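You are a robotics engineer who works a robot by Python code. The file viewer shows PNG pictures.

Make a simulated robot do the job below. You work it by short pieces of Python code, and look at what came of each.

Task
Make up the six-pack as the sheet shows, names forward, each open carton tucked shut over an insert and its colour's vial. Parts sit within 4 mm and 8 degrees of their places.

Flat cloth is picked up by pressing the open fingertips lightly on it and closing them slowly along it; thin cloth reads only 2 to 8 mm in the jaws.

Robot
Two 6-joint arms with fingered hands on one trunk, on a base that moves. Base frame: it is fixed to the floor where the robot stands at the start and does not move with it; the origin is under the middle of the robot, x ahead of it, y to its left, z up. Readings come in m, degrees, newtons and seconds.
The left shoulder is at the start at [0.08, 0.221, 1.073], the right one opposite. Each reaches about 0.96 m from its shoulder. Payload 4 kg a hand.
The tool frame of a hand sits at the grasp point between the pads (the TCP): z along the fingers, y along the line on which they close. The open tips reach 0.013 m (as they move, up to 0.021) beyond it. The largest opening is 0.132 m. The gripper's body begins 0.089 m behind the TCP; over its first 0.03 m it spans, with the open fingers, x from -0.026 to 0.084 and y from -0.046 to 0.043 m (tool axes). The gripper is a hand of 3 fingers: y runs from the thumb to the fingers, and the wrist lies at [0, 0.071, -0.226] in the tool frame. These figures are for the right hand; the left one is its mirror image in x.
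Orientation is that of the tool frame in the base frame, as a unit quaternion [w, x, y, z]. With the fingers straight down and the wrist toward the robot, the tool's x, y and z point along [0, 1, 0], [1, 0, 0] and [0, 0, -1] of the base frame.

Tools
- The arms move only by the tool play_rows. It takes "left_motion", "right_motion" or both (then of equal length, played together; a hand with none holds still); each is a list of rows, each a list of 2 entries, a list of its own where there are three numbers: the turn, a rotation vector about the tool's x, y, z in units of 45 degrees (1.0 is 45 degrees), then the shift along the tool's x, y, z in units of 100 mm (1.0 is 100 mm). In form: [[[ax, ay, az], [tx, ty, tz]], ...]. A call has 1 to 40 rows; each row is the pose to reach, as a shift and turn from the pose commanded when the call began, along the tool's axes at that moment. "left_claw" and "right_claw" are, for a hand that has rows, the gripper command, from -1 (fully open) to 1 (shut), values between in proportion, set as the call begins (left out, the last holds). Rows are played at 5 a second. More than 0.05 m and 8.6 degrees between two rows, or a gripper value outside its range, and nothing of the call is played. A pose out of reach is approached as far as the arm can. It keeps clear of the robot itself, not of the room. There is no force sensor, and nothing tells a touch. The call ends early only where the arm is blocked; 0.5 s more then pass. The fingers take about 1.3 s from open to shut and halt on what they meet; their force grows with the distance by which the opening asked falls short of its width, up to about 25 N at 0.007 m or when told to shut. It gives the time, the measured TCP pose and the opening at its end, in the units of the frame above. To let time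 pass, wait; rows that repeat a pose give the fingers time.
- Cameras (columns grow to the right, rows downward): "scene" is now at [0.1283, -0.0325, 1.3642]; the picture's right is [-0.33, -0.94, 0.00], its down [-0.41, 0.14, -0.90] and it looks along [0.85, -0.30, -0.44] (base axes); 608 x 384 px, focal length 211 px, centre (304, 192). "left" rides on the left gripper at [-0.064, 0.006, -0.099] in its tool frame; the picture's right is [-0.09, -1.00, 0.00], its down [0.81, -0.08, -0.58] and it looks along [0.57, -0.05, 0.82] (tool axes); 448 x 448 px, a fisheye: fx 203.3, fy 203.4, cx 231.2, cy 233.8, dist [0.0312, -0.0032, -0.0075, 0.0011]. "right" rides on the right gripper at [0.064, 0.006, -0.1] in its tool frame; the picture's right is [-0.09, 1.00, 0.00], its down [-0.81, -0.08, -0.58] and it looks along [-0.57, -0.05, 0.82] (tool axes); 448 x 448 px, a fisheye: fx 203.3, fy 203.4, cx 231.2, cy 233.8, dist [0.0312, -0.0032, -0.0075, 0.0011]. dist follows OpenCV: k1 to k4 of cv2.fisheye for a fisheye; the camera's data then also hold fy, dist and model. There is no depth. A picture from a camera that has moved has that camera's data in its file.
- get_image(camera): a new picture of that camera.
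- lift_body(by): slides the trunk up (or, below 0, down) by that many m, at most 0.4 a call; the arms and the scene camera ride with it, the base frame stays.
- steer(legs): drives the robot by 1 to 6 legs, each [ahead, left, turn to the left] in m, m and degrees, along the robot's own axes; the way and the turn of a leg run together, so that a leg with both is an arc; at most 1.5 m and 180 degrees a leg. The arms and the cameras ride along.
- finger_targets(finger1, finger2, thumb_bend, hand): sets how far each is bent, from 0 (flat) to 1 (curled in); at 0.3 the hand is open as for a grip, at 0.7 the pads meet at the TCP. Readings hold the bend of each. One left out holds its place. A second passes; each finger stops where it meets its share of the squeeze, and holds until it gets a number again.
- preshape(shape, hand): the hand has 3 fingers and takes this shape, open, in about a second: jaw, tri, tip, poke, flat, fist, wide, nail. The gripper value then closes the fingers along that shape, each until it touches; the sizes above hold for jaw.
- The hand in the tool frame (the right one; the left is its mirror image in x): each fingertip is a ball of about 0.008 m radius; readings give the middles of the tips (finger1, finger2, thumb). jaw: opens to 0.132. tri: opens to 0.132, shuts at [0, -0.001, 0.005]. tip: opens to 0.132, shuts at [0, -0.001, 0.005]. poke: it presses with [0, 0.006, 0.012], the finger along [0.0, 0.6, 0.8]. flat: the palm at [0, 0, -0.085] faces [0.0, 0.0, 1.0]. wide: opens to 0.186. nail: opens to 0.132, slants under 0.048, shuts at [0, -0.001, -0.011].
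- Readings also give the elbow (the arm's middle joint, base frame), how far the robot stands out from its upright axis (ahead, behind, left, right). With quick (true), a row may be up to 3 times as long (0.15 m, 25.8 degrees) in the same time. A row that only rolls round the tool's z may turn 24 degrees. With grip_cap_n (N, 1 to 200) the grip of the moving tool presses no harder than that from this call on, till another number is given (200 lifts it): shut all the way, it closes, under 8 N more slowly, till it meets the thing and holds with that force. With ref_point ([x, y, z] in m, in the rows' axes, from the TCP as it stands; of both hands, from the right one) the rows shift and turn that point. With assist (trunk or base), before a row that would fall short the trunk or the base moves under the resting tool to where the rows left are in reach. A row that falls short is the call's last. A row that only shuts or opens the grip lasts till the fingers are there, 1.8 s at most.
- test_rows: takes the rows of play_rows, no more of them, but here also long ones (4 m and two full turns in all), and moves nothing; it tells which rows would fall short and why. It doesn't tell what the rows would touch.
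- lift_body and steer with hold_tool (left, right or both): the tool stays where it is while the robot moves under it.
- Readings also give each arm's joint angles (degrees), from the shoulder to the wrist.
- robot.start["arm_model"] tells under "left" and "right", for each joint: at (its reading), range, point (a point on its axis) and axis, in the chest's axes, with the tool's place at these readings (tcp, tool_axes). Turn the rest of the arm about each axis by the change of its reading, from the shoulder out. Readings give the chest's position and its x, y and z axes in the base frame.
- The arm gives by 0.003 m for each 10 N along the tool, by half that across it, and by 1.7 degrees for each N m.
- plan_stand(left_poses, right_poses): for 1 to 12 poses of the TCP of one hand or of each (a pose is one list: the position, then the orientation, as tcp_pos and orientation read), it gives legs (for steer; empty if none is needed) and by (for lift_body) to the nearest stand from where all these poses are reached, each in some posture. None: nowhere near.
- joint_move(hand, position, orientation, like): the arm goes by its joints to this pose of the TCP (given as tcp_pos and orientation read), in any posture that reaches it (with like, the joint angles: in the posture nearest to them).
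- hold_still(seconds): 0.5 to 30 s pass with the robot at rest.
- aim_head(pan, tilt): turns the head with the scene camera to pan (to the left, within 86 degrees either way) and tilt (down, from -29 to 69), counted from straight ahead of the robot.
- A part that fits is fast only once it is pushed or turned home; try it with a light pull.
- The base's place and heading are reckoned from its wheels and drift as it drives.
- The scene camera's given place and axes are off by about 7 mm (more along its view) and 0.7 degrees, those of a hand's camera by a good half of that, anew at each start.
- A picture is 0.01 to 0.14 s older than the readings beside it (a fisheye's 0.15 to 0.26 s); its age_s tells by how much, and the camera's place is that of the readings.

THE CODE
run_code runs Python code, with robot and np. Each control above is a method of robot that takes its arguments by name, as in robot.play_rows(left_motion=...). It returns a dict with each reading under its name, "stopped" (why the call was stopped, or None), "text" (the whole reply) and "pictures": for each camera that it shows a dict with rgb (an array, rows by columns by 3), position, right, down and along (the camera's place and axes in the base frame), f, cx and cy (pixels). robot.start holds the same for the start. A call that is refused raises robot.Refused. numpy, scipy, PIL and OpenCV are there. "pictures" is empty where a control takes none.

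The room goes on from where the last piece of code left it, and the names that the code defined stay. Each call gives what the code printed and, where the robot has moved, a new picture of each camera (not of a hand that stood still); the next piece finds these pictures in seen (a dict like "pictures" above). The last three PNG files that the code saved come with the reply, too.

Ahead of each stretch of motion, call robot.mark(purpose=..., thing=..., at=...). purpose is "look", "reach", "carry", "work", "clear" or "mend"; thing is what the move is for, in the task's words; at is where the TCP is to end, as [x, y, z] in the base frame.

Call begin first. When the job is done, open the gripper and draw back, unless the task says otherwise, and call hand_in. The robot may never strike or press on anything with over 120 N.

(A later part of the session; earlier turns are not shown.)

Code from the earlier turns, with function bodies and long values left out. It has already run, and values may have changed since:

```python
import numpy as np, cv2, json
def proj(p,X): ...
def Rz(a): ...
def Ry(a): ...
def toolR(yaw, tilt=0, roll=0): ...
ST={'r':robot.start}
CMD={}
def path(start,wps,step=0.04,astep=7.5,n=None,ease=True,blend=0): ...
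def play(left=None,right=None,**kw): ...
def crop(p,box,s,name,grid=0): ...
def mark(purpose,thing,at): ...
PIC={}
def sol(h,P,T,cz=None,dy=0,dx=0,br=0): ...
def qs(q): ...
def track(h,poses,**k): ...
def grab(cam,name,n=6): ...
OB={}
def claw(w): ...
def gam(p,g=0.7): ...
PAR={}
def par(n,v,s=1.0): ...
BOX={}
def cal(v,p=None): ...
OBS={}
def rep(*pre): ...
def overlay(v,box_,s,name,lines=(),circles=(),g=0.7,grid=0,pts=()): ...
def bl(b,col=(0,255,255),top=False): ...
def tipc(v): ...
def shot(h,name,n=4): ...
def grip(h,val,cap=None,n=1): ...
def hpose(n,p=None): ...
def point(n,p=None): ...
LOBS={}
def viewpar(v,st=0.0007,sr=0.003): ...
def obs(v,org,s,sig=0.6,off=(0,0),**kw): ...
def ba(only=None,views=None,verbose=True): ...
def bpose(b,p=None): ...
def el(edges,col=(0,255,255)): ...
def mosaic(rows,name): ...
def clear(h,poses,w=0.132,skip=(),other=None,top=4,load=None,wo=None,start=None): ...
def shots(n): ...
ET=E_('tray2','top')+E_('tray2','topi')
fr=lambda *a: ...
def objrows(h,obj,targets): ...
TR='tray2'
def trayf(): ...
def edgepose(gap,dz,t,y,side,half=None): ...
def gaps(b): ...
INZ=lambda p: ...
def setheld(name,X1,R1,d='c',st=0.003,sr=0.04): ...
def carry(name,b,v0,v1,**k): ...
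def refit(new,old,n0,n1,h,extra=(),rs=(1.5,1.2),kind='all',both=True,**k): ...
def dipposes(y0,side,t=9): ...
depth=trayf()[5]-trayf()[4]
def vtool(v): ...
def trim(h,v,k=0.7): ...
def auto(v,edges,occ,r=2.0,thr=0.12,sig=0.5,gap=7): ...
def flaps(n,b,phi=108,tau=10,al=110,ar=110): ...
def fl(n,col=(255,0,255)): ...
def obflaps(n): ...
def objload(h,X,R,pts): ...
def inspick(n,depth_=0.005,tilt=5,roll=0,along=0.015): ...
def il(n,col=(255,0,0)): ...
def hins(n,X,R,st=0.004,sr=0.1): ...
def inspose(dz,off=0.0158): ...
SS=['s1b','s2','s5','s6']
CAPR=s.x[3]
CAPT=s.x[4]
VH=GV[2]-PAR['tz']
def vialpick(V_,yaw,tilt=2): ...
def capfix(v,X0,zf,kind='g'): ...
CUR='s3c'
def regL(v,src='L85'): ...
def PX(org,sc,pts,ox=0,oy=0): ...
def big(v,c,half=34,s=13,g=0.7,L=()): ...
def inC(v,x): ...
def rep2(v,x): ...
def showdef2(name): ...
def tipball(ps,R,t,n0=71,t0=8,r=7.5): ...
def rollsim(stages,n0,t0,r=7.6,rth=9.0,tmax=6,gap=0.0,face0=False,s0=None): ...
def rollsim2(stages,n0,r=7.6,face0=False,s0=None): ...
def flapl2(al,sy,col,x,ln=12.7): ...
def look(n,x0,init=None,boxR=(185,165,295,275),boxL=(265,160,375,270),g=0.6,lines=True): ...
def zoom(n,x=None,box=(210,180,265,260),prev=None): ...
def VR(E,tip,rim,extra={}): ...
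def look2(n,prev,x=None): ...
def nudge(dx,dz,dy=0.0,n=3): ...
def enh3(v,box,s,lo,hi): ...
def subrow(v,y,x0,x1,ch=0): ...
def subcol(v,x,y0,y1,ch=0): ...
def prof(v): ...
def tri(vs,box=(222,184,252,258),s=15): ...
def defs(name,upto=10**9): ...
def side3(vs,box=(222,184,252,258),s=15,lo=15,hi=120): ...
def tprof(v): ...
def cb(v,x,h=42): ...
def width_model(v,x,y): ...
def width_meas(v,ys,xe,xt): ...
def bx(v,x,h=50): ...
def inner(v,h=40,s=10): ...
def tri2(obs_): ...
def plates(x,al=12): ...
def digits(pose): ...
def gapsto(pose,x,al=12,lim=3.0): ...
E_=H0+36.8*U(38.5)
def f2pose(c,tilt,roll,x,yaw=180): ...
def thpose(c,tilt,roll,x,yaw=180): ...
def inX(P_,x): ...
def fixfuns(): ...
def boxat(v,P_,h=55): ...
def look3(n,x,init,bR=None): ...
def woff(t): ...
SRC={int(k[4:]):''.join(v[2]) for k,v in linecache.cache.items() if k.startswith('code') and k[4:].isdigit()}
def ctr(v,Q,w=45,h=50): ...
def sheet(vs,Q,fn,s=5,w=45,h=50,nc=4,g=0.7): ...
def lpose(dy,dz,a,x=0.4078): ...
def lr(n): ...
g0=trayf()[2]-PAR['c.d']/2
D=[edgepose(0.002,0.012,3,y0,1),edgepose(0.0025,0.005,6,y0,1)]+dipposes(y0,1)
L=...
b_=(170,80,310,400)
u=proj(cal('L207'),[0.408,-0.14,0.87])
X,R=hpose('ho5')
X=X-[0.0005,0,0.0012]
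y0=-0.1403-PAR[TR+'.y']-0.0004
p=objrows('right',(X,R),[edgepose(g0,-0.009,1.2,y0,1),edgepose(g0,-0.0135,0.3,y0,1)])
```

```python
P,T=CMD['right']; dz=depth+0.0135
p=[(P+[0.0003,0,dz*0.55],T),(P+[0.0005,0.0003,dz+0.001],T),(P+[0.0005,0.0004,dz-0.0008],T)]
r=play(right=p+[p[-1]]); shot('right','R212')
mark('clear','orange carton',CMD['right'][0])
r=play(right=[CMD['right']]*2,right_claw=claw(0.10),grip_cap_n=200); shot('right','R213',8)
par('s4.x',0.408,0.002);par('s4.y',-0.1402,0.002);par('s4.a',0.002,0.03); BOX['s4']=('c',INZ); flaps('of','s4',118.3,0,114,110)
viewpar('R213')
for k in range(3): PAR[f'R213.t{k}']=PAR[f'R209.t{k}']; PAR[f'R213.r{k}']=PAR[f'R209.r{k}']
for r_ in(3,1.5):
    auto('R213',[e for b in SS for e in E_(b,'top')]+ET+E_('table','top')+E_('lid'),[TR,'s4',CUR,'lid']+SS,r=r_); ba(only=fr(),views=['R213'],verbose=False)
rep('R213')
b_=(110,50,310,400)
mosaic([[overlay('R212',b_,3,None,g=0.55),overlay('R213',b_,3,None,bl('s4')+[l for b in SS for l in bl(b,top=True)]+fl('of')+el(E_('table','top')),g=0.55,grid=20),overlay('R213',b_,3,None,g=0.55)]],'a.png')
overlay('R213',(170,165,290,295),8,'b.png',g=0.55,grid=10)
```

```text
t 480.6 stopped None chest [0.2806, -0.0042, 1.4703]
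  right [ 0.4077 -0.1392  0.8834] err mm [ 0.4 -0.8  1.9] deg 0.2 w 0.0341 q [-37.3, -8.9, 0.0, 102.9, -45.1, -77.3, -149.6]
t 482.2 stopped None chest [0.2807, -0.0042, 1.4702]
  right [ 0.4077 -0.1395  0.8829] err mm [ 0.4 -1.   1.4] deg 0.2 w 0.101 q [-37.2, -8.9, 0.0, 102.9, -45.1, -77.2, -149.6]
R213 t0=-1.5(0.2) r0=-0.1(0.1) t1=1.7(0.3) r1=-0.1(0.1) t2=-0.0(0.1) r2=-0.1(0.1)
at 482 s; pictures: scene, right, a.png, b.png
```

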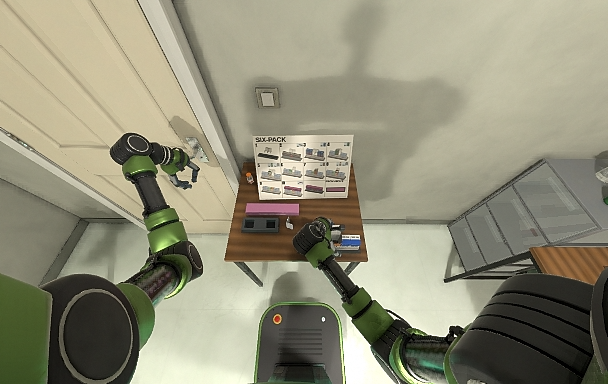

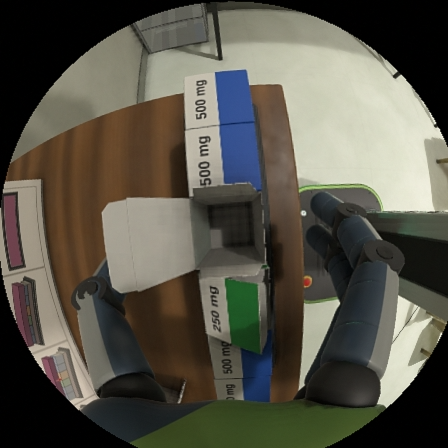

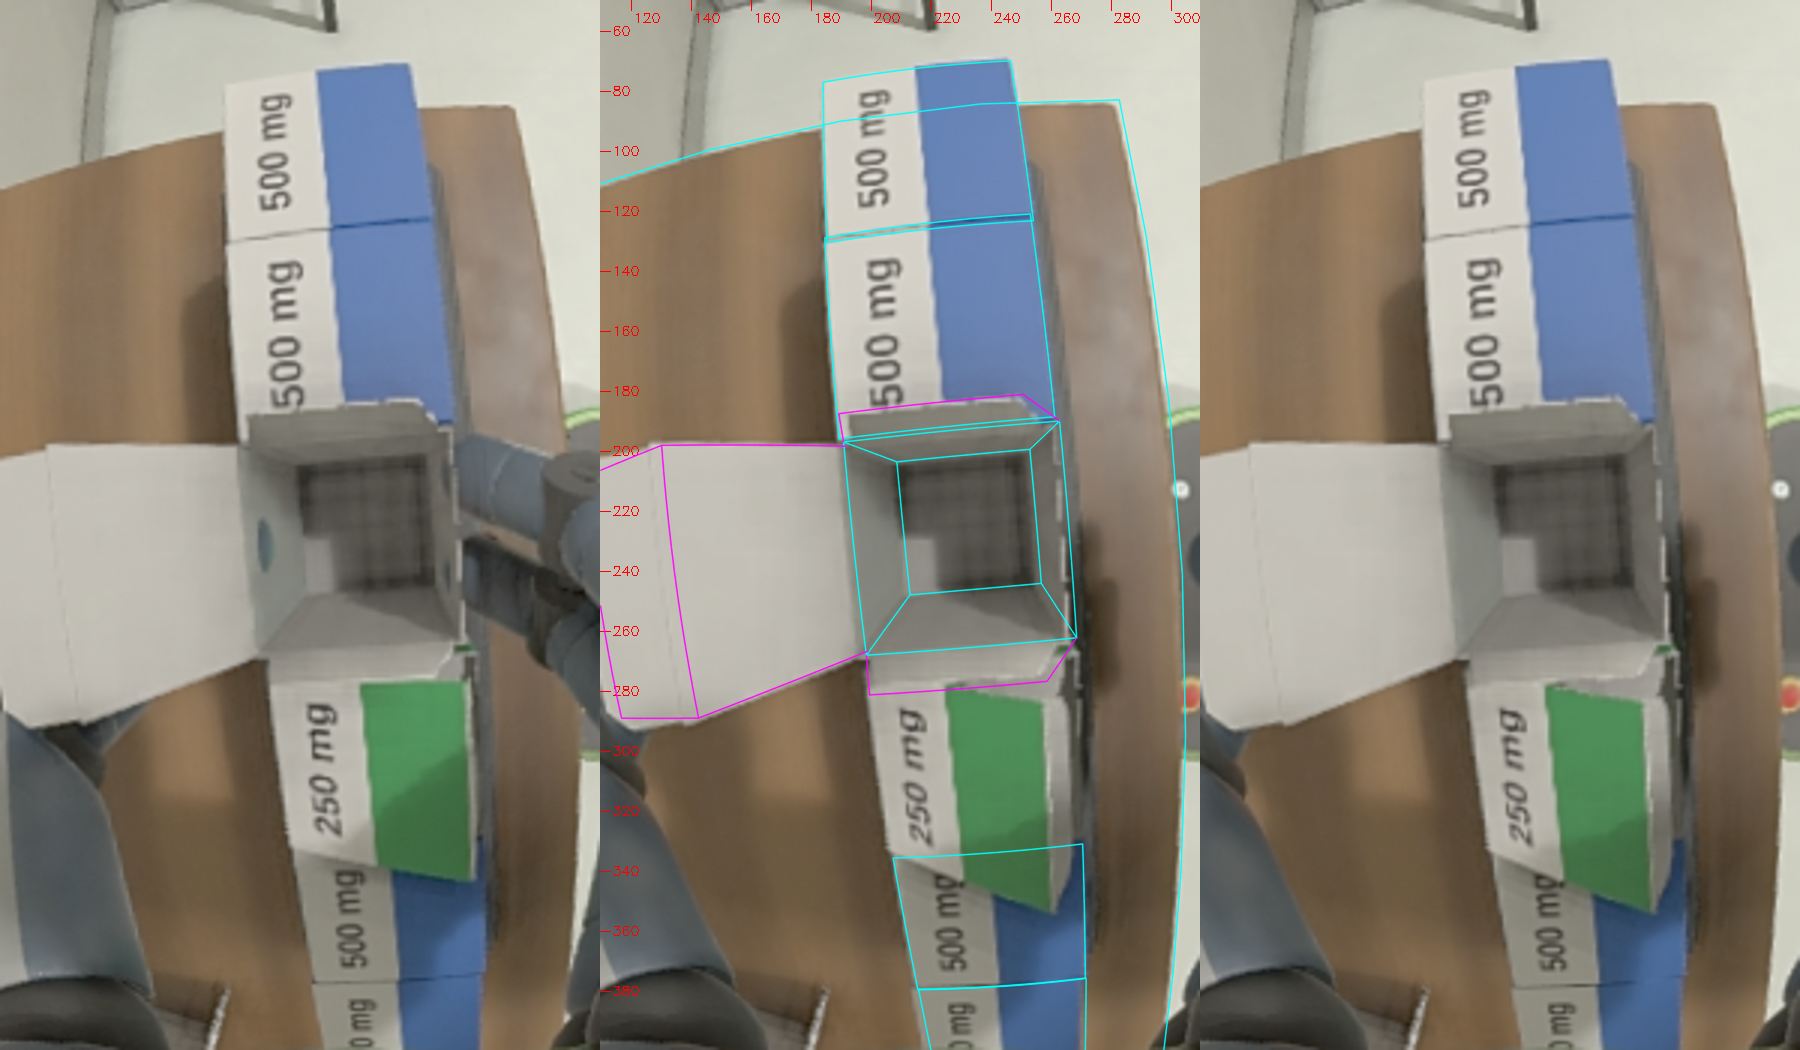

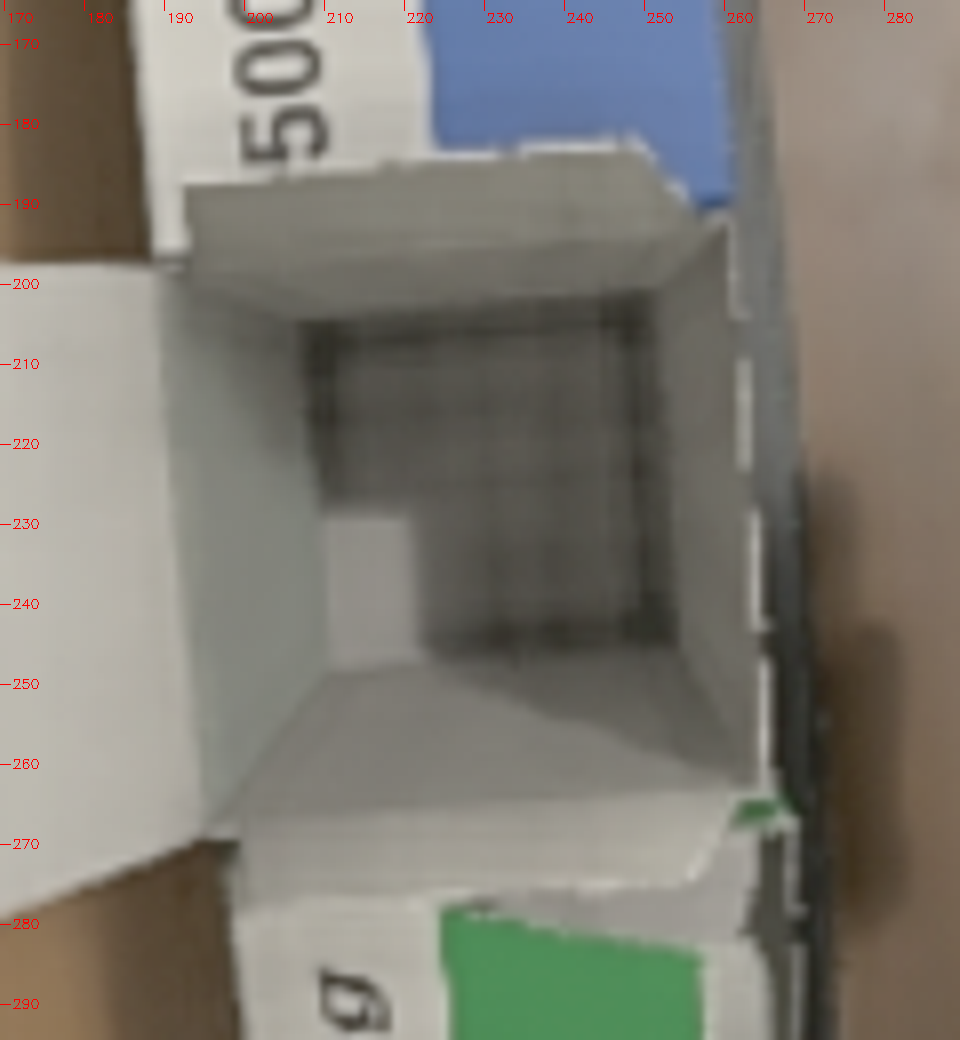

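```python
pts=dict(BRT=(163,263),FRT=(730,215),FLT=(769,797),BLT=(203,835),BRBi=(300,322),FRBi=(656,290),FLBi=(676,648),BLBi=(325,676))
setheld('ho6',*bpose('s4')[:2],st=0.004)
obs('R213',(170,165),8,0.6,**{'ho6_'+k:v for k,v in pts.items()}); ba(only=fr('ho6'),views=['R213'],verbose=False); rep('ho6'); print(bpose('s4')[0])
OBS['R213']={}
obs('R213',(170,165),8,0.6,**{'s4_'+k:v for k,v in pts.items()}); ba(only=fr('s4'),views=['R213'],verbose=False); rep('s4')
obflaps('of'); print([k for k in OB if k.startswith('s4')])
Xs,Rs,Ds,_=bpose('s4')
trim('right','R213',0.6)
print('ins1 O,A,B',point('ins1.OT'),point('ins1.AT'),point('ins1.BT'))
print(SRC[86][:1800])
for roll in(-25,-20,-10,0,10,20):
    GI=inspick('ins1',depth_=0.0075,roll=roll,along=0.0158)
    Xi=point('ins1.OB'); Ri=Rz(np.degrees(PAR['ins1.a'])); Xd,Rd=inspose(-0.019); Xh,_=inspose(0.02)
    D_=Rd@Ri.T; G1=(Xd+D_@(GI[0]-Xi),D_@GI[1]); G2=(Xh+D_@(GI[0]-Xi),D_@GI[1])
    print(roll,qs(sol('right',*GI)),'drop',np.round(G1[0],3),qs(sol('right',*G1)),qs(sol('right',*G2)))
```

```text
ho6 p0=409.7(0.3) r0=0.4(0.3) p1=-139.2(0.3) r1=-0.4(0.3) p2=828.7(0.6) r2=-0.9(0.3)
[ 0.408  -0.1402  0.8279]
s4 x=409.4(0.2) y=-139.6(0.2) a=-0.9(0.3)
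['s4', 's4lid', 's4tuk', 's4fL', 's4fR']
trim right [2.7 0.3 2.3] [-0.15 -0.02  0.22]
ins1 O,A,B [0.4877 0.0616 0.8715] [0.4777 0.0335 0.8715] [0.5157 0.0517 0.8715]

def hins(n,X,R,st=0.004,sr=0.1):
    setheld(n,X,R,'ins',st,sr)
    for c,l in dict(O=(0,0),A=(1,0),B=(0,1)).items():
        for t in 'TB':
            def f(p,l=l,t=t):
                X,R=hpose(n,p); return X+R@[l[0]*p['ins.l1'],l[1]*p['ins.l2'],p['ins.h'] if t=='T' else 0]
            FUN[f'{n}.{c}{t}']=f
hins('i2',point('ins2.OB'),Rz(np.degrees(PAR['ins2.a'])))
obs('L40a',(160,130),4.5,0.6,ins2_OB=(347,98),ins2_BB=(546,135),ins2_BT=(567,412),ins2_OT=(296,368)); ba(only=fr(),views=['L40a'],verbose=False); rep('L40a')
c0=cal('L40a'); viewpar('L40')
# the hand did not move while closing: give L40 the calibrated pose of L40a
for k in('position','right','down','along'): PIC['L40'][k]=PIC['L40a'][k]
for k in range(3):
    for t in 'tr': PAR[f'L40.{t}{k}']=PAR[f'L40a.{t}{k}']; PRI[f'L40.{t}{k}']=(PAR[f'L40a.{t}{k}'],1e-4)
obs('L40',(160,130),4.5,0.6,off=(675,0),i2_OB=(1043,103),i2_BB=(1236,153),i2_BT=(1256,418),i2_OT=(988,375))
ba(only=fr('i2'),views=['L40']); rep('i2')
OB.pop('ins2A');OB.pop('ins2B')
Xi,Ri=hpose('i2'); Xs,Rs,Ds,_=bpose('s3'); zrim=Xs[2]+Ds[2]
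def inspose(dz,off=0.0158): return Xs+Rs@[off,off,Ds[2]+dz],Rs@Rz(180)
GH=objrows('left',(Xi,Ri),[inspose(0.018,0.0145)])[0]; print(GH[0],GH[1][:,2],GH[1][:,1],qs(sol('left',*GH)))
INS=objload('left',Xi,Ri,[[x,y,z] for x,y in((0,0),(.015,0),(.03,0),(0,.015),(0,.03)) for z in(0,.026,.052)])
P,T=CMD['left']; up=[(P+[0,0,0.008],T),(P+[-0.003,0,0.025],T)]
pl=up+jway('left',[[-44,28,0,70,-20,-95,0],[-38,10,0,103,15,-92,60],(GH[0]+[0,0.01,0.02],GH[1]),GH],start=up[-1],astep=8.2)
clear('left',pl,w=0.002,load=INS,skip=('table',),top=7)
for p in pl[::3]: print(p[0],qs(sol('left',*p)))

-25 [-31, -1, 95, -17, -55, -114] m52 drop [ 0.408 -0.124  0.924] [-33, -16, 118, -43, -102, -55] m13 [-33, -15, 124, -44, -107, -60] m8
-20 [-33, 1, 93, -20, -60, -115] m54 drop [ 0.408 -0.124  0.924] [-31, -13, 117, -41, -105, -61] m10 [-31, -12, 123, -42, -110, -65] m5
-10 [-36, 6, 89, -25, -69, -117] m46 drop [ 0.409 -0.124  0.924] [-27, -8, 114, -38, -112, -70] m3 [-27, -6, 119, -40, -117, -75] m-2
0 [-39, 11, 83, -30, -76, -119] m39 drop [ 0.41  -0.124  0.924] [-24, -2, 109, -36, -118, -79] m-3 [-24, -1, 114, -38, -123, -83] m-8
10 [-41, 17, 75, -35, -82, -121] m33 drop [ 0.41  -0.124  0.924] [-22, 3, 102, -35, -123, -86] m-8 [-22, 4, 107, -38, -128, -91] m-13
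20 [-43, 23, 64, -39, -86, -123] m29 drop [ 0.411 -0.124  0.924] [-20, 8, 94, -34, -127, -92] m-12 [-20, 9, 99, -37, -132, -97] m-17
at 482 s; pictures: none, as the robot has not moved
```

```python
GI=inspick('ins1',depth_=0.0075,roll=-23,along=0.0158); P,T=CMD['right']
H=(GI[0]+[0,0,0.026],GI[1])
pr=path(CMD['right'],[(P+[0.002,0.012,0.025],T),(P+[0.008,0.05,0.062],toolR(178,0,20)),([0.455,-0.01,0.945],toolR(170,3,-2)),(GI[0]+[-0.004,-0.008,0.055],toolR(162,5,-19)),H],step=0.03,astep=8,blend=0.8)
print(len(pr),[np.round(q[0],3).tolist() for q in pr])
clear('right',pr[:5],w=0.1,skip=('table',),top=5); clear('right',pr[5:8],w=0.05,skip=('table',),top=4,start=pr[4]); clear('right',pr[8:]+[GI],w=0.03,skip=('table',),top=6,start=pr[7])
```

```text
11 [[0.41, -0.131, 0.897], [0.413, -0.115, 0.919], [0.417, -0.095, 0.936], [0.425, -0.073, 0.944], [0.436, -0.049, 0.945], [0.448, -0.025, 0.945], [0.458, -0.004, 0.941], [0.467, 0.014, 0.934], [0.475, 0.031, 0.923], [0.48, 0.042, 0.904], [0.482, 0.045, 0.894]]
right rows 5 step 0.027 7.3 margin 20 dq 4 | s4tuk 9mm r0 th; s4lid 13mm r0 th; glid 21mm r3 f; s3c 30mm r1 f; s4fL 30mm r1 f
right rows 3 step 0.026 7.3 margin 32 dq 6 | s1b 29mm r2 f; s2 39mm r0 f; glid 45mm r0 f; ins1A 56mm r2 th
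right rows 4 step 0.026 7.3 margin 43 dq 6 | ins1B 6mm r3 th; ins1A 13mm r3 th; holder 23mm r3 f; s1b 27mm r3 f; glid 28mm r3 cam; s2 32mm r3 cam
at 482 s; pictures: none, as the robot has not moved
```

```python
clear('right',pr,w=0.1,skip=('table',),top=5)
mark('reach','insert',GI[0])
r=play(right=pr+[pr[-1]]); shot('right','R214',6)
for r_ in(4,2):
    auto('R214',E_('lid')+E_('table','top')+ET+[e for b in SS for e in E_(b,'tv')],['lid',TR,CUR,'s4']+SS,r=r_); ba(only=fr(),views=['R214'],verbose=False)
rep('R214'); showdef2('il')
b_=boxat('R214',point('ins1.OT')+[0.005,-0.012,-0.02],65); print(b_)
mosaic([[overlay('R214',b_,6,None,il('ins1'),tipc('R214'),grid=20),overlay('R214',b_,6,None)]],'a.png')
```

```text
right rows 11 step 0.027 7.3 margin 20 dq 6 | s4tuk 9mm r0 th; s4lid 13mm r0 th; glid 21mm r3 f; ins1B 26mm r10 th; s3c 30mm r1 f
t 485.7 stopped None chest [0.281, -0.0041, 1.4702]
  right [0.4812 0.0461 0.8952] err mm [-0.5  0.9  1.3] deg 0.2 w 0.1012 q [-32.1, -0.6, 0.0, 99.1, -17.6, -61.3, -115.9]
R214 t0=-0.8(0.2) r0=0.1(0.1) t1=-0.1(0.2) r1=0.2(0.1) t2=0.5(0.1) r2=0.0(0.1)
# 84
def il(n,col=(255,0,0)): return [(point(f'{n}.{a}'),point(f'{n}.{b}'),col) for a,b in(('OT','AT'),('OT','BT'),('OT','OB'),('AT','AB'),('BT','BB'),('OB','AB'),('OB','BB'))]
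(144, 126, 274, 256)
at 486 s; pictures: scene, right, a.png
```

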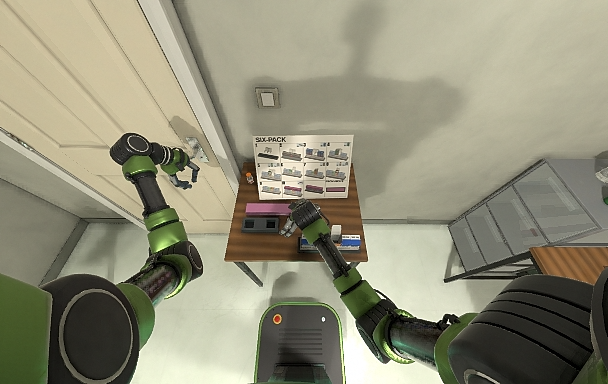

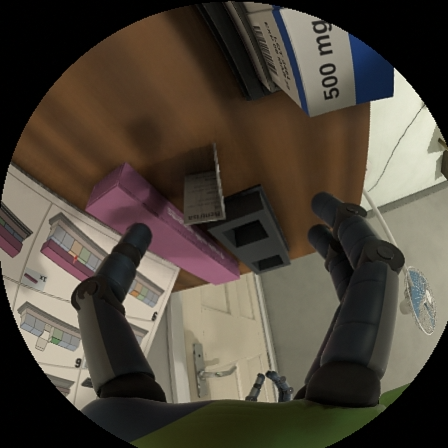

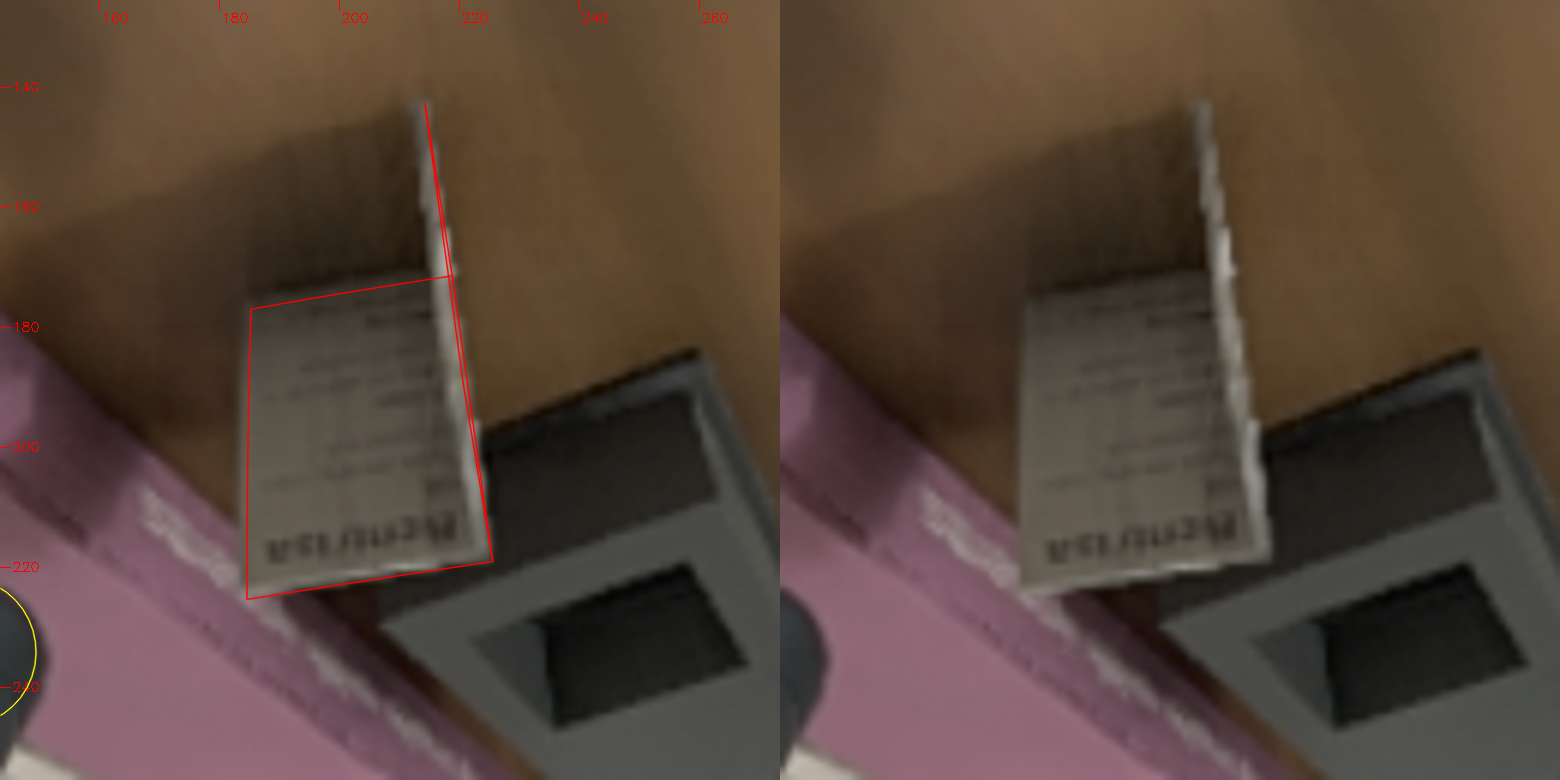

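```python
trim('right','R214',0.9)
G2=(GI[0]+GI[1]@[0,-0.0006,0]-[0,0,0.0008],GI[1])
p=path(CMD['right'],[(G2[0]+[0,0,0.012],G2[1]),G2],step=0.011)
r=play(right=p+[p[-1]],right_claw=claw(0.022),grip_cap_n=200); shot('right','R215',6)
for r_ in(4,2):
    auto('R215',E_('lid')+E_('table','top')+ET+[e for b in SS for e in E_(b,'tv')],['lid',TR,CUR,'s4']+SS,r=r_); ba(only=fr(),views=['R215'],verbose=False)
rep('R215'); P,T=vtool('R215'); print('leaf in tool',[np.round(T.T@(point('ins1.'+c)-P)*1000,1) for c in('OT','AT')],PIC['R215']['tips'])
r=grip('right',1,5); shot('right','R216',6)
b_=boxat('R215',point('ins1.OT')+[0.005,-0.012,-0.02],70); print(b_)
mosaic([[overlay('R215',b_,6,None,il('ins1'),tipc('R215'),grid=20),overlay('R216',b_,6,None)]],'a.png')
```

```text
trim right [-0.1 -0.2 -0.2] [ 0.13 -0.02  0.28]
t 487.2 stopped None chest [0.281, -0.0041, 1.4702]
  right [0.4816 0.044  0.8685] err mm [-0.6 -1.   1.4] deg 0.2 w 0.0267 q [-31.9, -0.6, 0.0, 94.7, -18.3, -57.0, -114.5]
R215 t0=-0.3(0.1) r0=0.1(0.1) t1=-0.1(0.2) r1=0.4(0.1) t2=0.0(0.1) r2=0.1(0.1)
leaf in tool [array([-18.1,   1.7,   3.9]), array([ 9.4,  1.9, -7.8])] [[ 0.0118  0.0204  0.0055]
 [-0.0123  0.021   0.0055]
 [-0.0008 -0.0201  0.0039]]
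t 488.8 stopped None chest [0.2811, -0.0041, 1.4702]
  right [0.4816 0.044  0.8685] err mm [-0.6 -1.   1.4] deg 0.2 w 0.0003 q [-31.9, -0.6, 0.0, 94.7, -18.3, -57.0, -114.5]
  tips [[0.0126, 0.0073, 0.0048], [-0.0122, 0.0069, 0.0054], [-0.0006, -0.0077, 0.0027]] [0.7, 0.71, 0.71]
(144, 149, 284, 289)
at 489 s; pictures: scene, right, a.png
```

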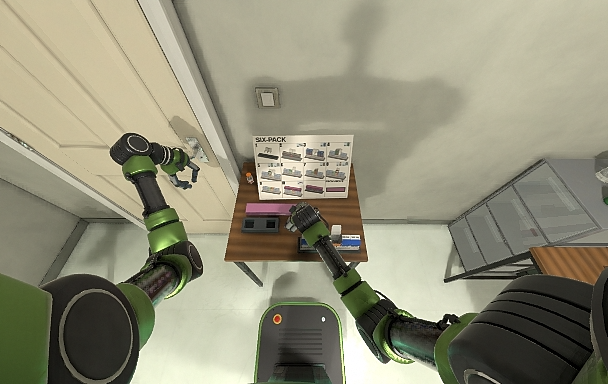

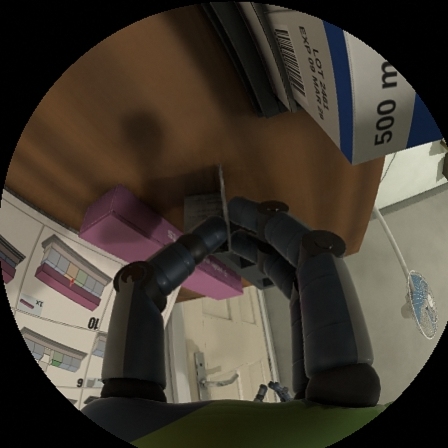

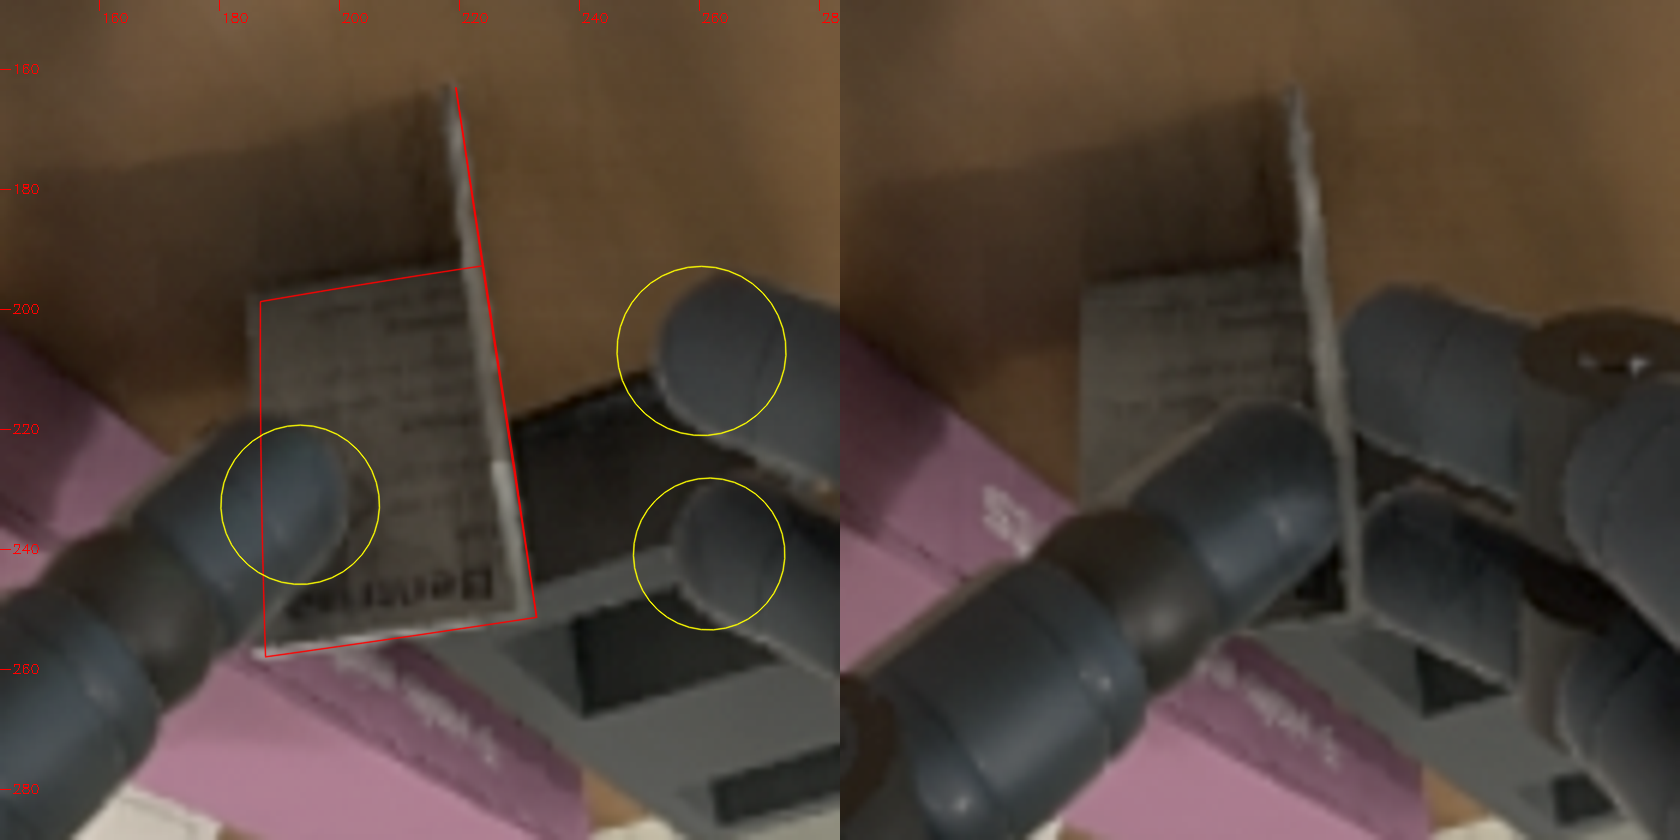

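```python
trim('right','R215',1.0)
Xi=point('ins1.OB')+CMD['right'][1]@[0,-0.0008,0]; Ri=Rz(np.degrees(PAR['ins1.a'])); hins('i4',Xi,Ri)
OB.pop('ins1A',None); OB.pop('ins1B',None)
INS=objload('right',Xi,Ri,[[x,y,z] for x,y in((0,0),(.015,0),(.03,0),(0,.015),(0,.03)) for z in(0,.026,.052)])
GH=objrows('right',(Xi,Ri),[inspose(0.014,0.0138)])[0]; print(np.round(GH[0],4),GH[1][:,2],qs(sol('right',*GH)))
P,T=CMD['right']; up=[(P+[0,0,0.008],T),(P+[0,0,0.028],T)]
Tm=Ry(-7)@GH[1]
pr=up+path(up[-1],[([0.47,0.015,0.955],Rz(-20)@T),([0.43,-0.05,0.978],Rz(25)@Tm),(GH[0]+[-0.003,0.012,0.021],Tm),(GH[0]+[0,-0.001,0.012],GH[1]),GH],step=0.03,astep=8,blend=0.6)
clear('right',pr,w=0.002,load=INS,skip=('table',),top=7); track('right',pr[-6:])
```

```text
trim right [ 0.8 -1.1  0.8] [0.08 0.16 0.35]
[ 0.4052 -0.1264  0.9571] [ 0.3919  0.0766 -0.9168] [-32, -15, 123, -43, -107, -62] m8
right rows 14 step 0.025 7.5 margin 6 dq 7 | glid 3mm r11 LOAD; s4fR 7mm r13 LOAD; s4tuk 9mm r10 LOAD; s4lid 9mm r10 LOAD; s4fL 10mm r13 LOAD; s4 14mm r13 LOAD; s5 15mm r13 LOAD
[ 0.428 -0.056  0.978] [-38, -14, 124, -41, -92, -71] m23
[ 0.419 -0.075  0.978] [-38, -15, 125, -44, -97, -66] m18
[ 0.411 -0.094  0.978] [-38, -16, 126, -45, -102, -60] m13
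[ 0.404 -0.113  0.977] [-37, -17, 126, -46, -106, -55] m9
[ 0.405 -0.126  0.967] [-32, -14, 124, -43, -109, -63] m6
[ 0.405 -0.126  0.957] [-32, -15, 123, -43, -107, -62] m8
at 489 s; pictures: none, as the robot has not moved
```

```python
showdef2('capcontour'); showdef2('vnow'); showdef2('vpose'); showdef2('capres')
OV=np.array([0.7352,0.2547,0.8196+VH]); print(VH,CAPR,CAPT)
for v in('R205','R206'):
    try: print(v,capfix(v,OV,OV[2],'o'))
    except Exception as e: print(v,e)
for yaw in(110,125,140,150):
    G=vialpick(OV,yaw); Gd=vialpick([0.4094,-0.1396,0.8948+0.008+VH],yaw); Gd2=vialpick([0.4094,-0.1396,0.8948-0.0365+VH],yaw)
    print(yaw,qs(sol('left',*G)),qs(sol('left',G[0]+[0,0,0.05],G[1])),'drop',qs(sol('left',*Gd)),qs(sol('left',*Gd2)))
    clear('left',[G,(G[0]+[0,0,0.04],G[1])],w=0.045,skip=('table','ovial'),start=G,other=[GH],top=3)
mosaic([[overlay('L205',(320,150,400,230),8,None,grid=10,pts=[OV]),overlay('R205',(20,290,100,370),8,None,grid=10,pts=[OV])]],'a.png')
```

```text
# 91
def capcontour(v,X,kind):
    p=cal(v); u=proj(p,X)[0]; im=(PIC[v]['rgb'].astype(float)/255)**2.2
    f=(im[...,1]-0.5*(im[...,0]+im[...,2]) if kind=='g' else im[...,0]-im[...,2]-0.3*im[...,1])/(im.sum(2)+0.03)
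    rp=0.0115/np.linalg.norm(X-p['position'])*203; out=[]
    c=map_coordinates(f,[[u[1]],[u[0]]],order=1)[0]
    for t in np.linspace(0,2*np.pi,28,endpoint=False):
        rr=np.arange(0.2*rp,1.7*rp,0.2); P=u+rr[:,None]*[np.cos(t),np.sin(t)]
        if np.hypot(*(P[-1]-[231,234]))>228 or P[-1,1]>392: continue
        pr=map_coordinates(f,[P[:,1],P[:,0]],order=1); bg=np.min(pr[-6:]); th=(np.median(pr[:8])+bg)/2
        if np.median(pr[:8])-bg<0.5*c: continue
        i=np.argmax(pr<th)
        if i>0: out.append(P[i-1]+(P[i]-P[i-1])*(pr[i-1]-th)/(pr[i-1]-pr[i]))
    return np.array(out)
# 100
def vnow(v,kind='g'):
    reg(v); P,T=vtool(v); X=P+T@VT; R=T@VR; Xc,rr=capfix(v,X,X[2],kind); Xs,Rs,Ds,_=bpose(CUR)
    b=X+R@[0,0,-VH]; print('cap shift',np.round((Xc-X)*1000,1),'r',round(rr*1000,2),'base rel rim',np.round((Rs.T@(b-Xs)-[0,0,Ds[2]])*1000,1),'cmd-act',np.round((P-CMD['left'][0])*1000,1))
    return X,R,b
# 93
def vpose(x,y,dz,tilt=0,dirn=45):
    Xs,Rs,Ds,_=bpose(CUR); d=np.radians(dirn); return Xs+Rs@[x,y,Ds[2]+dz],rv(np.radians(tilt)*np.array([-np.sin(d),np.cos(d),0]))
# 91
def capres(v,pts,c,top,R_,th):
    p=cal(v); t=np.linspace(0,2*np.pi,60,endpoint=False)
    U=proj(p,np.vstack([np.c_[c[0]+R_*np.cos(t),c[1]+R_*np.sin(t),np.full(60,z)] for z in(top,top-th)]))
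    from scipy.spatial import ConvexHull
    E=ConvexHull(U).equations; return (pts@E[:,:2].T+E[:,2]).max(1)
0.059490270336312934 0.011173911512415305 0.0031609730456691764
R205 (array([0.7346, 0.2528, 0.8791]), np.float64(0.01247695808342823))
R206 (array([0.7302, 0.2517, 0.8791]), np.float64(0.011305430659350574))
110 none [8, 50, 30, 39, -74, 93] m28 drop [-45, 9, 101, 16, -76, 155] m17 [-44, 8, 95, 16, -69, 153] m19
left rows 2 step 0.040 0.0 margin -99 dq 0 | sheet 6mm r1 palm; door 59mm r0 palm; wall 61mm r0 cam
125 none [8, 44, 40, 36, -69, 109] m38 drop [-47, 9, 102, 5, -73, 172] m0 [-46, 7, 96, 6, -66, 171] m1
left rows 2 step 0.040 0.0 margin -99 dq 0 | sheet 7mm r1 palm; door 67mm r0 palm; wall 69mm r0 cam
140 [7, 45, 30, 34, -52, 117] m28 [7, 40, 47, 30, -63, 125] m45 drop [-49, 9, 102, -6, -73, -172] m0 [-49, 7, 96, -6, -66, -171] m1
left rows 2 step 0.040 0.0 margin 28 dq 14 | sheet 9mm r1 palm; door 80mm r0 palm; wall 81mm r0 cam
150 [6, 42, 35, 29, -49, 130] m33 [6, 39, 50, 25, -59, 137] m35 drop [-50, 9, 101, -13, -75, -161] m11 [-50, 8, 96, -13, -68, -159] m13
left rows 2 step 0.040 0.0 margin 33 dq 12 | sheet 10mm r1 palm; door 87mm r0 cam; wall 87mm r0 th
at 489 s; pictures: a.png
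```

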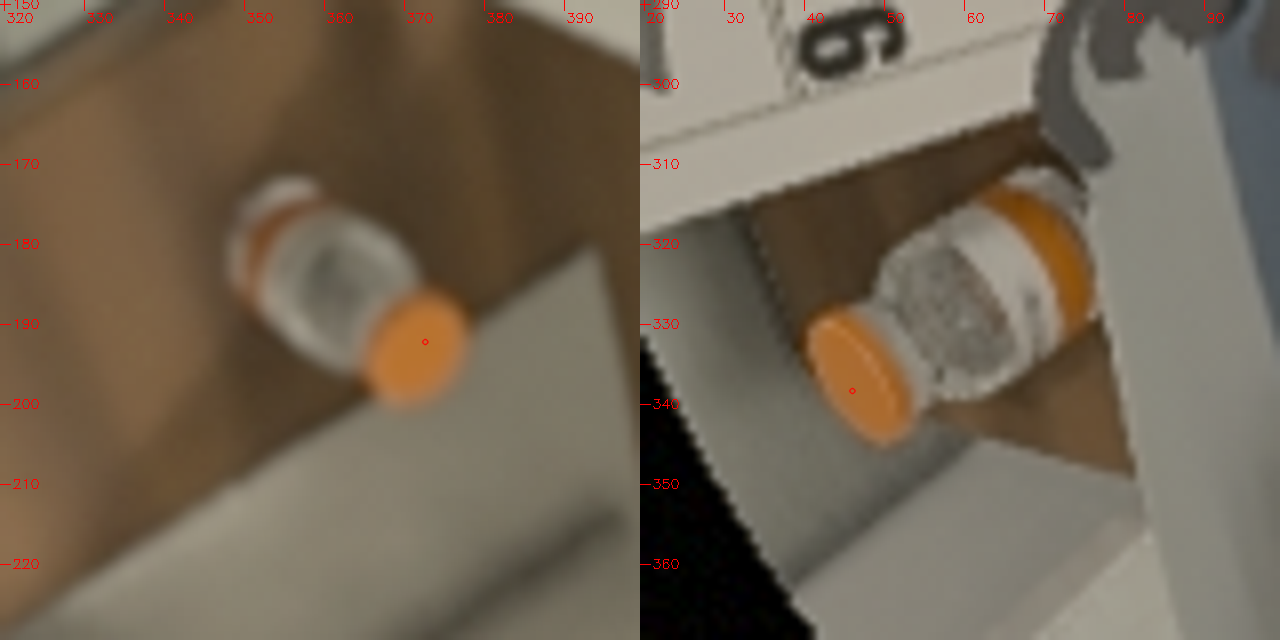

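```python
c,R_,hf=OB['sheet']; C8=[c+R_@(hf*[sx,sy,sz]) for sx in(-1,) for sy,sz in((-1,-1),(1,-1),(1,1),(-1,1))]
L=[(C8[i],C8[(i+1)%4],(255,0,0)) for i in range(4)]; print(np.round(C8,3))
for r_ in(4,2):
    auto('L205',E_('table','top')+E_('lid'),['lid'],r=r_); ba(only=fr(),views=['L205'],verbose=False)
rep('L205')
for y_,col in((0.19,(0,255,0)),(0.21,(0,0,255))): L+=[(np.array([0.63,y_,0.8196]),np.array([0.85,y_,0.8196]),col)]
mosaic([[overlay('L205',(270,120,448,330),4,None,L+el(E_('table','top')),grid=20),overlay('R205',(0,200,178,410),4,None,L+el(E_('table','top')),grid=20)]],'a.png')
print(capfix('L205',OV,OV[2],'o'))
```

```text
[[ 0.625 -0.224  0.825]
 [ 0.625  0.196  0.825]
 [ 0.756  0.196  1.095]
 [ 0.756 -0.224  1.095]]
L205 t0=-0.3(0.6) r0=-0.0(0.1) t1=-0.1(0.6) r1=0.1(0.1) t2=-0.8(0.6) r2=-0.1(0.1)
(array([0.7347, 0.253 , 0.8791]), np.float64(0.012046657154138139))
at 489 s; pictures: a.png
```

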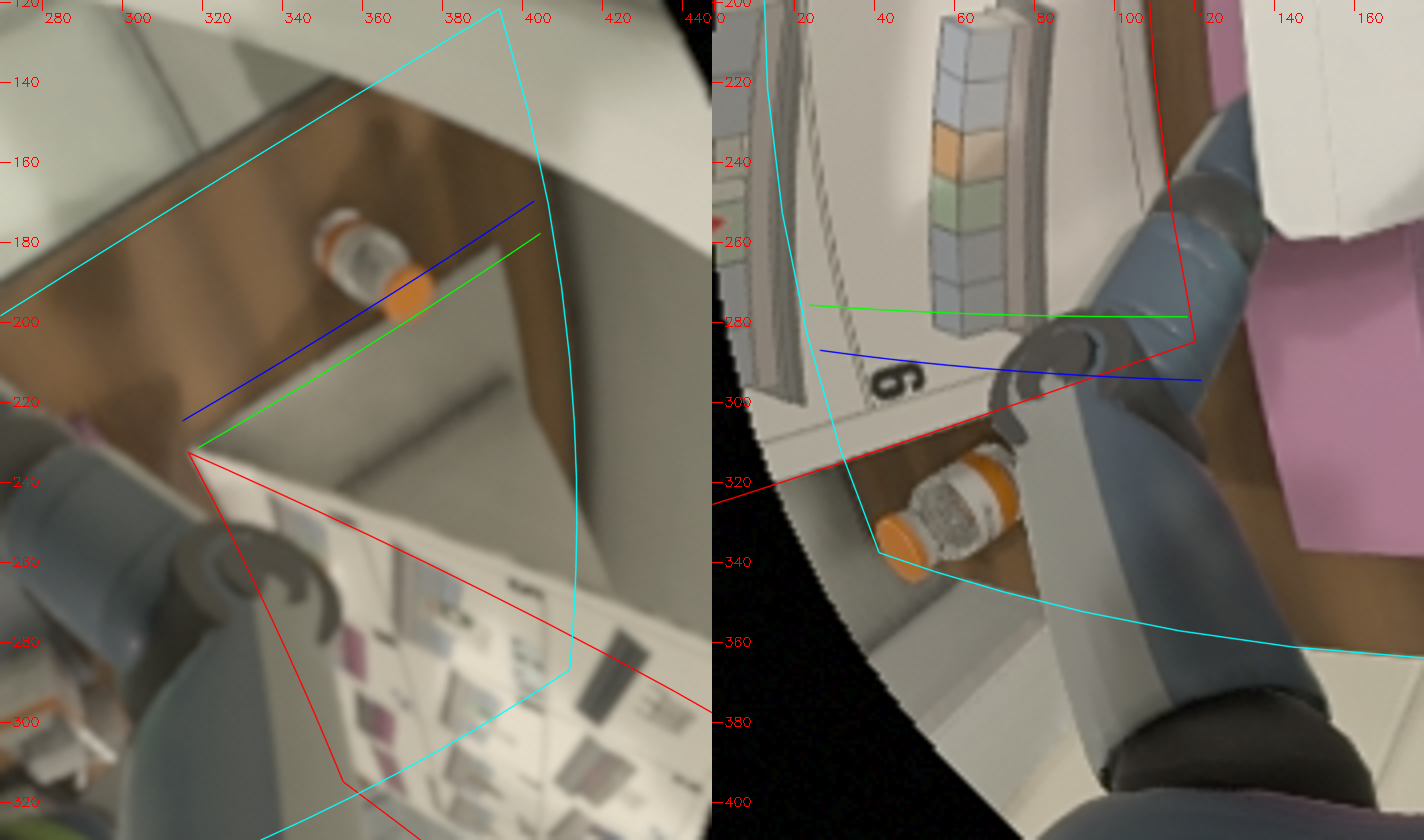

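```python
OV=np.array([0.7340,0.2532,0.8196+VH]); GV2=vialpick(OV,142)
pl=path(CMD['left'],[([0.68,0.33,0.975],toolR(141,1)),(GV2[0]+[-0.003,0.012,0.05],GV2[1]),(GV2[0]+[0,0.005,0.026],GV2[1])],n=len(pr),blend=0.7)
clear('left',pl,w=0.045,skip=('table',),other=pr,wo=0.002,top=5)
mark('carry','insert',GH[0]-[0,0,0.033])
r=play(left=pl+[pl[-1]],right=pr+[pr[-1]],left_claw=claw(0.045)); shots(217); print(r['right_fingertips'],r['left_fingertips'])
```

```text
left rows 14 step 0.021 0.4 margin 18 dq 6 | door 6mm r5 cam; sheet 12mm r13 palm; ovial 16mm r13 th; wall 84mm r13 cam; lid 117mm r13 f
t 491.5 stopped stopped in row 12 (left hand): the arm was blocked; the commanded pose is now the measured one chest [0.2812, -0.0046, 1.4702]
  left [0.7019 0.3005 0.9539] err mm [-33.9  43.7  48.9] deg 0.8 w 0.0429 q [12.1, 33.0, 0.0, 64.3, 30.5, -72.8, 126.6]
  right [ 0.4217 -0.0641  0.9779] err mm [16.5 62.3 20.8] deg 20.4 w 0.0002 q [-38.5, -15.0, 0.0, 124.9, -42.7, -94.8, -67.7]
time: 491.5
left_tcp_pos: [1.04, 0.0264, 0.9539]
left_orientation: [-0.003, -0.263, 0.965, 0.011]
left_width: 0.0429
left_shape: jaw
left_bend: [0.57, 0.56, 0.57]
left_fingertips: [[-0.0128, 0.03, 0.0052], [0.0122, 0.0303, 0.0067], [-0.0001, -0.0316, 0.0038]]
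left_joint angles: [12.1, 33.0, 0.0, 64.3, 30.5, -72.8, 126.6]
left_elbow: [0.6639, 0.1356, 1.1751]
right_tcp_pos: [0.6475, -0.2132, 0.9779]
right_orientation: [0.26, 0.029, 0.964, 0.039]
right_width: 0.0002
right_shape: jaw
right_bend: [0.7, 0.7, 0.7]
right_fingertips: [[0.0126, 0.0073, 0.0048], [-0.0122, 0.0069, 0.0054], [-0.0002, -0.00
[[0.0126, 0.0073, 0.0048], [-0.0122, 0.0069, 0.0054], [-0.0002, -0.0087, 0.004]] [[-0.0128, 0.03, 0.0052], [0.0122, 0.0303, 0.0067], [-0.0001, -0.0316, 0.0038]]
at 491 s; pictures: scene, right, left
```

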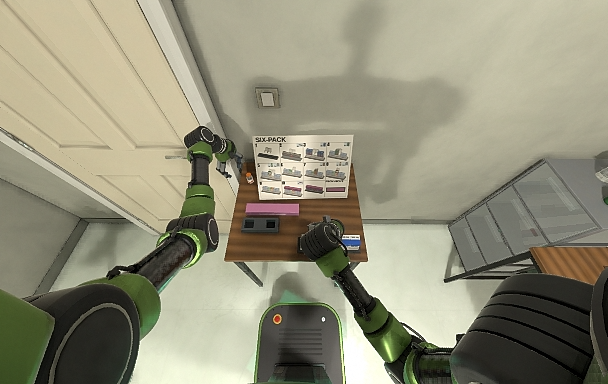

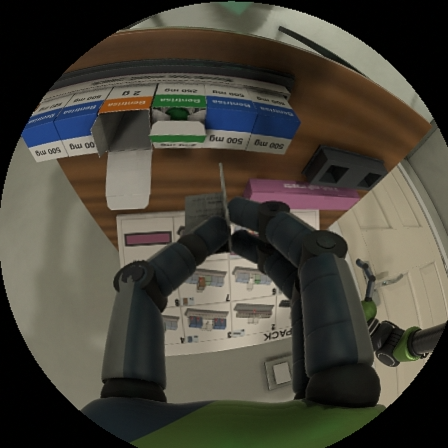

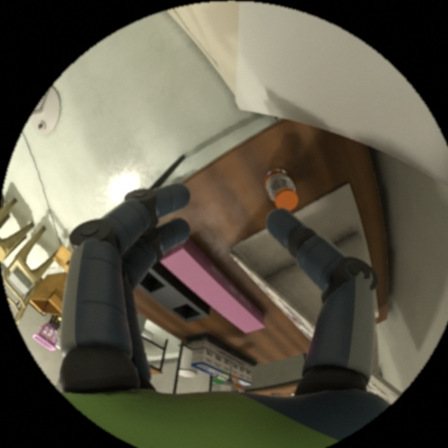

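```python
print(ST['r']['text'][:1800])
for i,q in enumerate(pl): print(i+1,np.round(q[0],3),qs(sol('left',*q)))
for r_ in(4,2):
    auto('L217',E_('table','top')+E_('lid'),['lid'],r=r_); ba(only=fr(),views=['L217'],verbose=False)
rep('L217')
mosaic([[overlay('L205',(0,0,448,448),2,None,el(E_('table','top')),grid=40),overlay('L217',(0,0,448,448),2,None,el(E_('table','top'))+L[:4],grid=40)]],'a.png')
s_=grab('scene','S217',8)
crop(gam(s_,0.8),(150,80,330,250),7,'b.png',10)
```

```text
time: 491.5
left_tcp_pos: [1.04, 0.0264, 0.9539]
left_orientation: [-0.003, -0.263, 0.965, 0.011]
left_width: 0.0429
left_shape: jaw
left_bend: [0.57, 0.56, 0.57]
left_fingertips: [[-0.0128, 0.03, 0.0052], [0.0122, 0.0303, 0.0067], [-0.0001, -0.0316, 0.0038]]
left_joint angles: [12.1, 33.0, 0.0, 64.3, 30.5, -72.8, 126.6]
left_elbow: [0.6639, 0.1356, 1.1751]
right_tcp_pos: [0.6475, -0.2132, 0.9779]
right_orientation: [0.26, 0.029, 0.964, 0.039]
right_width: 0.0002
right_shape: jaw
right_bend: [0.7, 0.7, 0.7]
right_fingertips: [[0.0126, 0.0073, 0.0048], [-0.0122, 0.0069, 0.0054], [-0.0002, -0.0087, 0.004]]
right_joint angles: [-38.5, -15.0, 0.0, 124.9, -42.7, -94.8, -67.7]
right_elbow: [0.215, -0.2555, 1.0981]
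left joints allow a turn about the tool's z of: [60.0, -40.0]
right joints allow a turn about the tool's z of: [30.0, -80.0]
trunk travel left (down, up): [-0.724, 0.116]
robot x, y, heading: [0.2772, -0.002, -21.1]
stands out: [0.763, 0.29, 0.405, 0.335]
chest position: [0.2812, -0.0046, 1.4702]
chest axes: [[0.9334, -0.3587, -0.0025], [0.3587, 0.9334, -0.0007], [0.0026, -0.0002, 1.0]]
head pan, tilt: [-0.1, 57.9]
stopped in row 12 (left hand): the arm was blocked; the commanded pose is now the measured one
1 [0.588 0.412 1.025] [28, 24, 91, 37, -97, 121] m18
2 [0.603 0.4   1.018] [26, 25, 88, 36, -94, 122] m21
3 [0.617 0.387 1.01 ] [24, 25, 86, 35, -91, 123] m24
4 [0.631 0.374 1.002] [22, 26, 83, 34, -89, 123] m26
5 [0.645 0.362 0.994] [20, 27, 80, 33, -86, 124] m29
6 [0.659 0.349 0.986] [18, 29, 77, 33, -83, 125] m32
7 [0.673 0.336 0.978] [16, 30, 73, 32, -80, 125] m35
8 [0.685 0.322 0.97 ] [15, 31, 69, 31, -77, 126] m38
9 [0.697 0.309 0.96 ] [13, 33, 65, 31, -74, 126] m41
10 [0.708 0.294 0.95 ] [11, 35, 61, 30, -71, 127] m44
11 [0.719 0.28  0.94 ] [10, 36, 56, 30, -68, 127] m45
12 [0.728 0.269 0.928] [8, 38, 51, 30, -64, 126] m46
13 [0.735 0.259 0.913] [7, 40, 44, 30, -60, 125] m42
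14 [0.736 0.257 0.905] [7, 41, 42, 31, -58, 124] m40
L217 t0=1.2(0.5) r0=-0.1(0.1) t1=0.1(0.5) r1=0.1(0.1) t2=2.0(0.5) r2=0.3(0.1)
at 491 s; pictures: a.png, b.png
```

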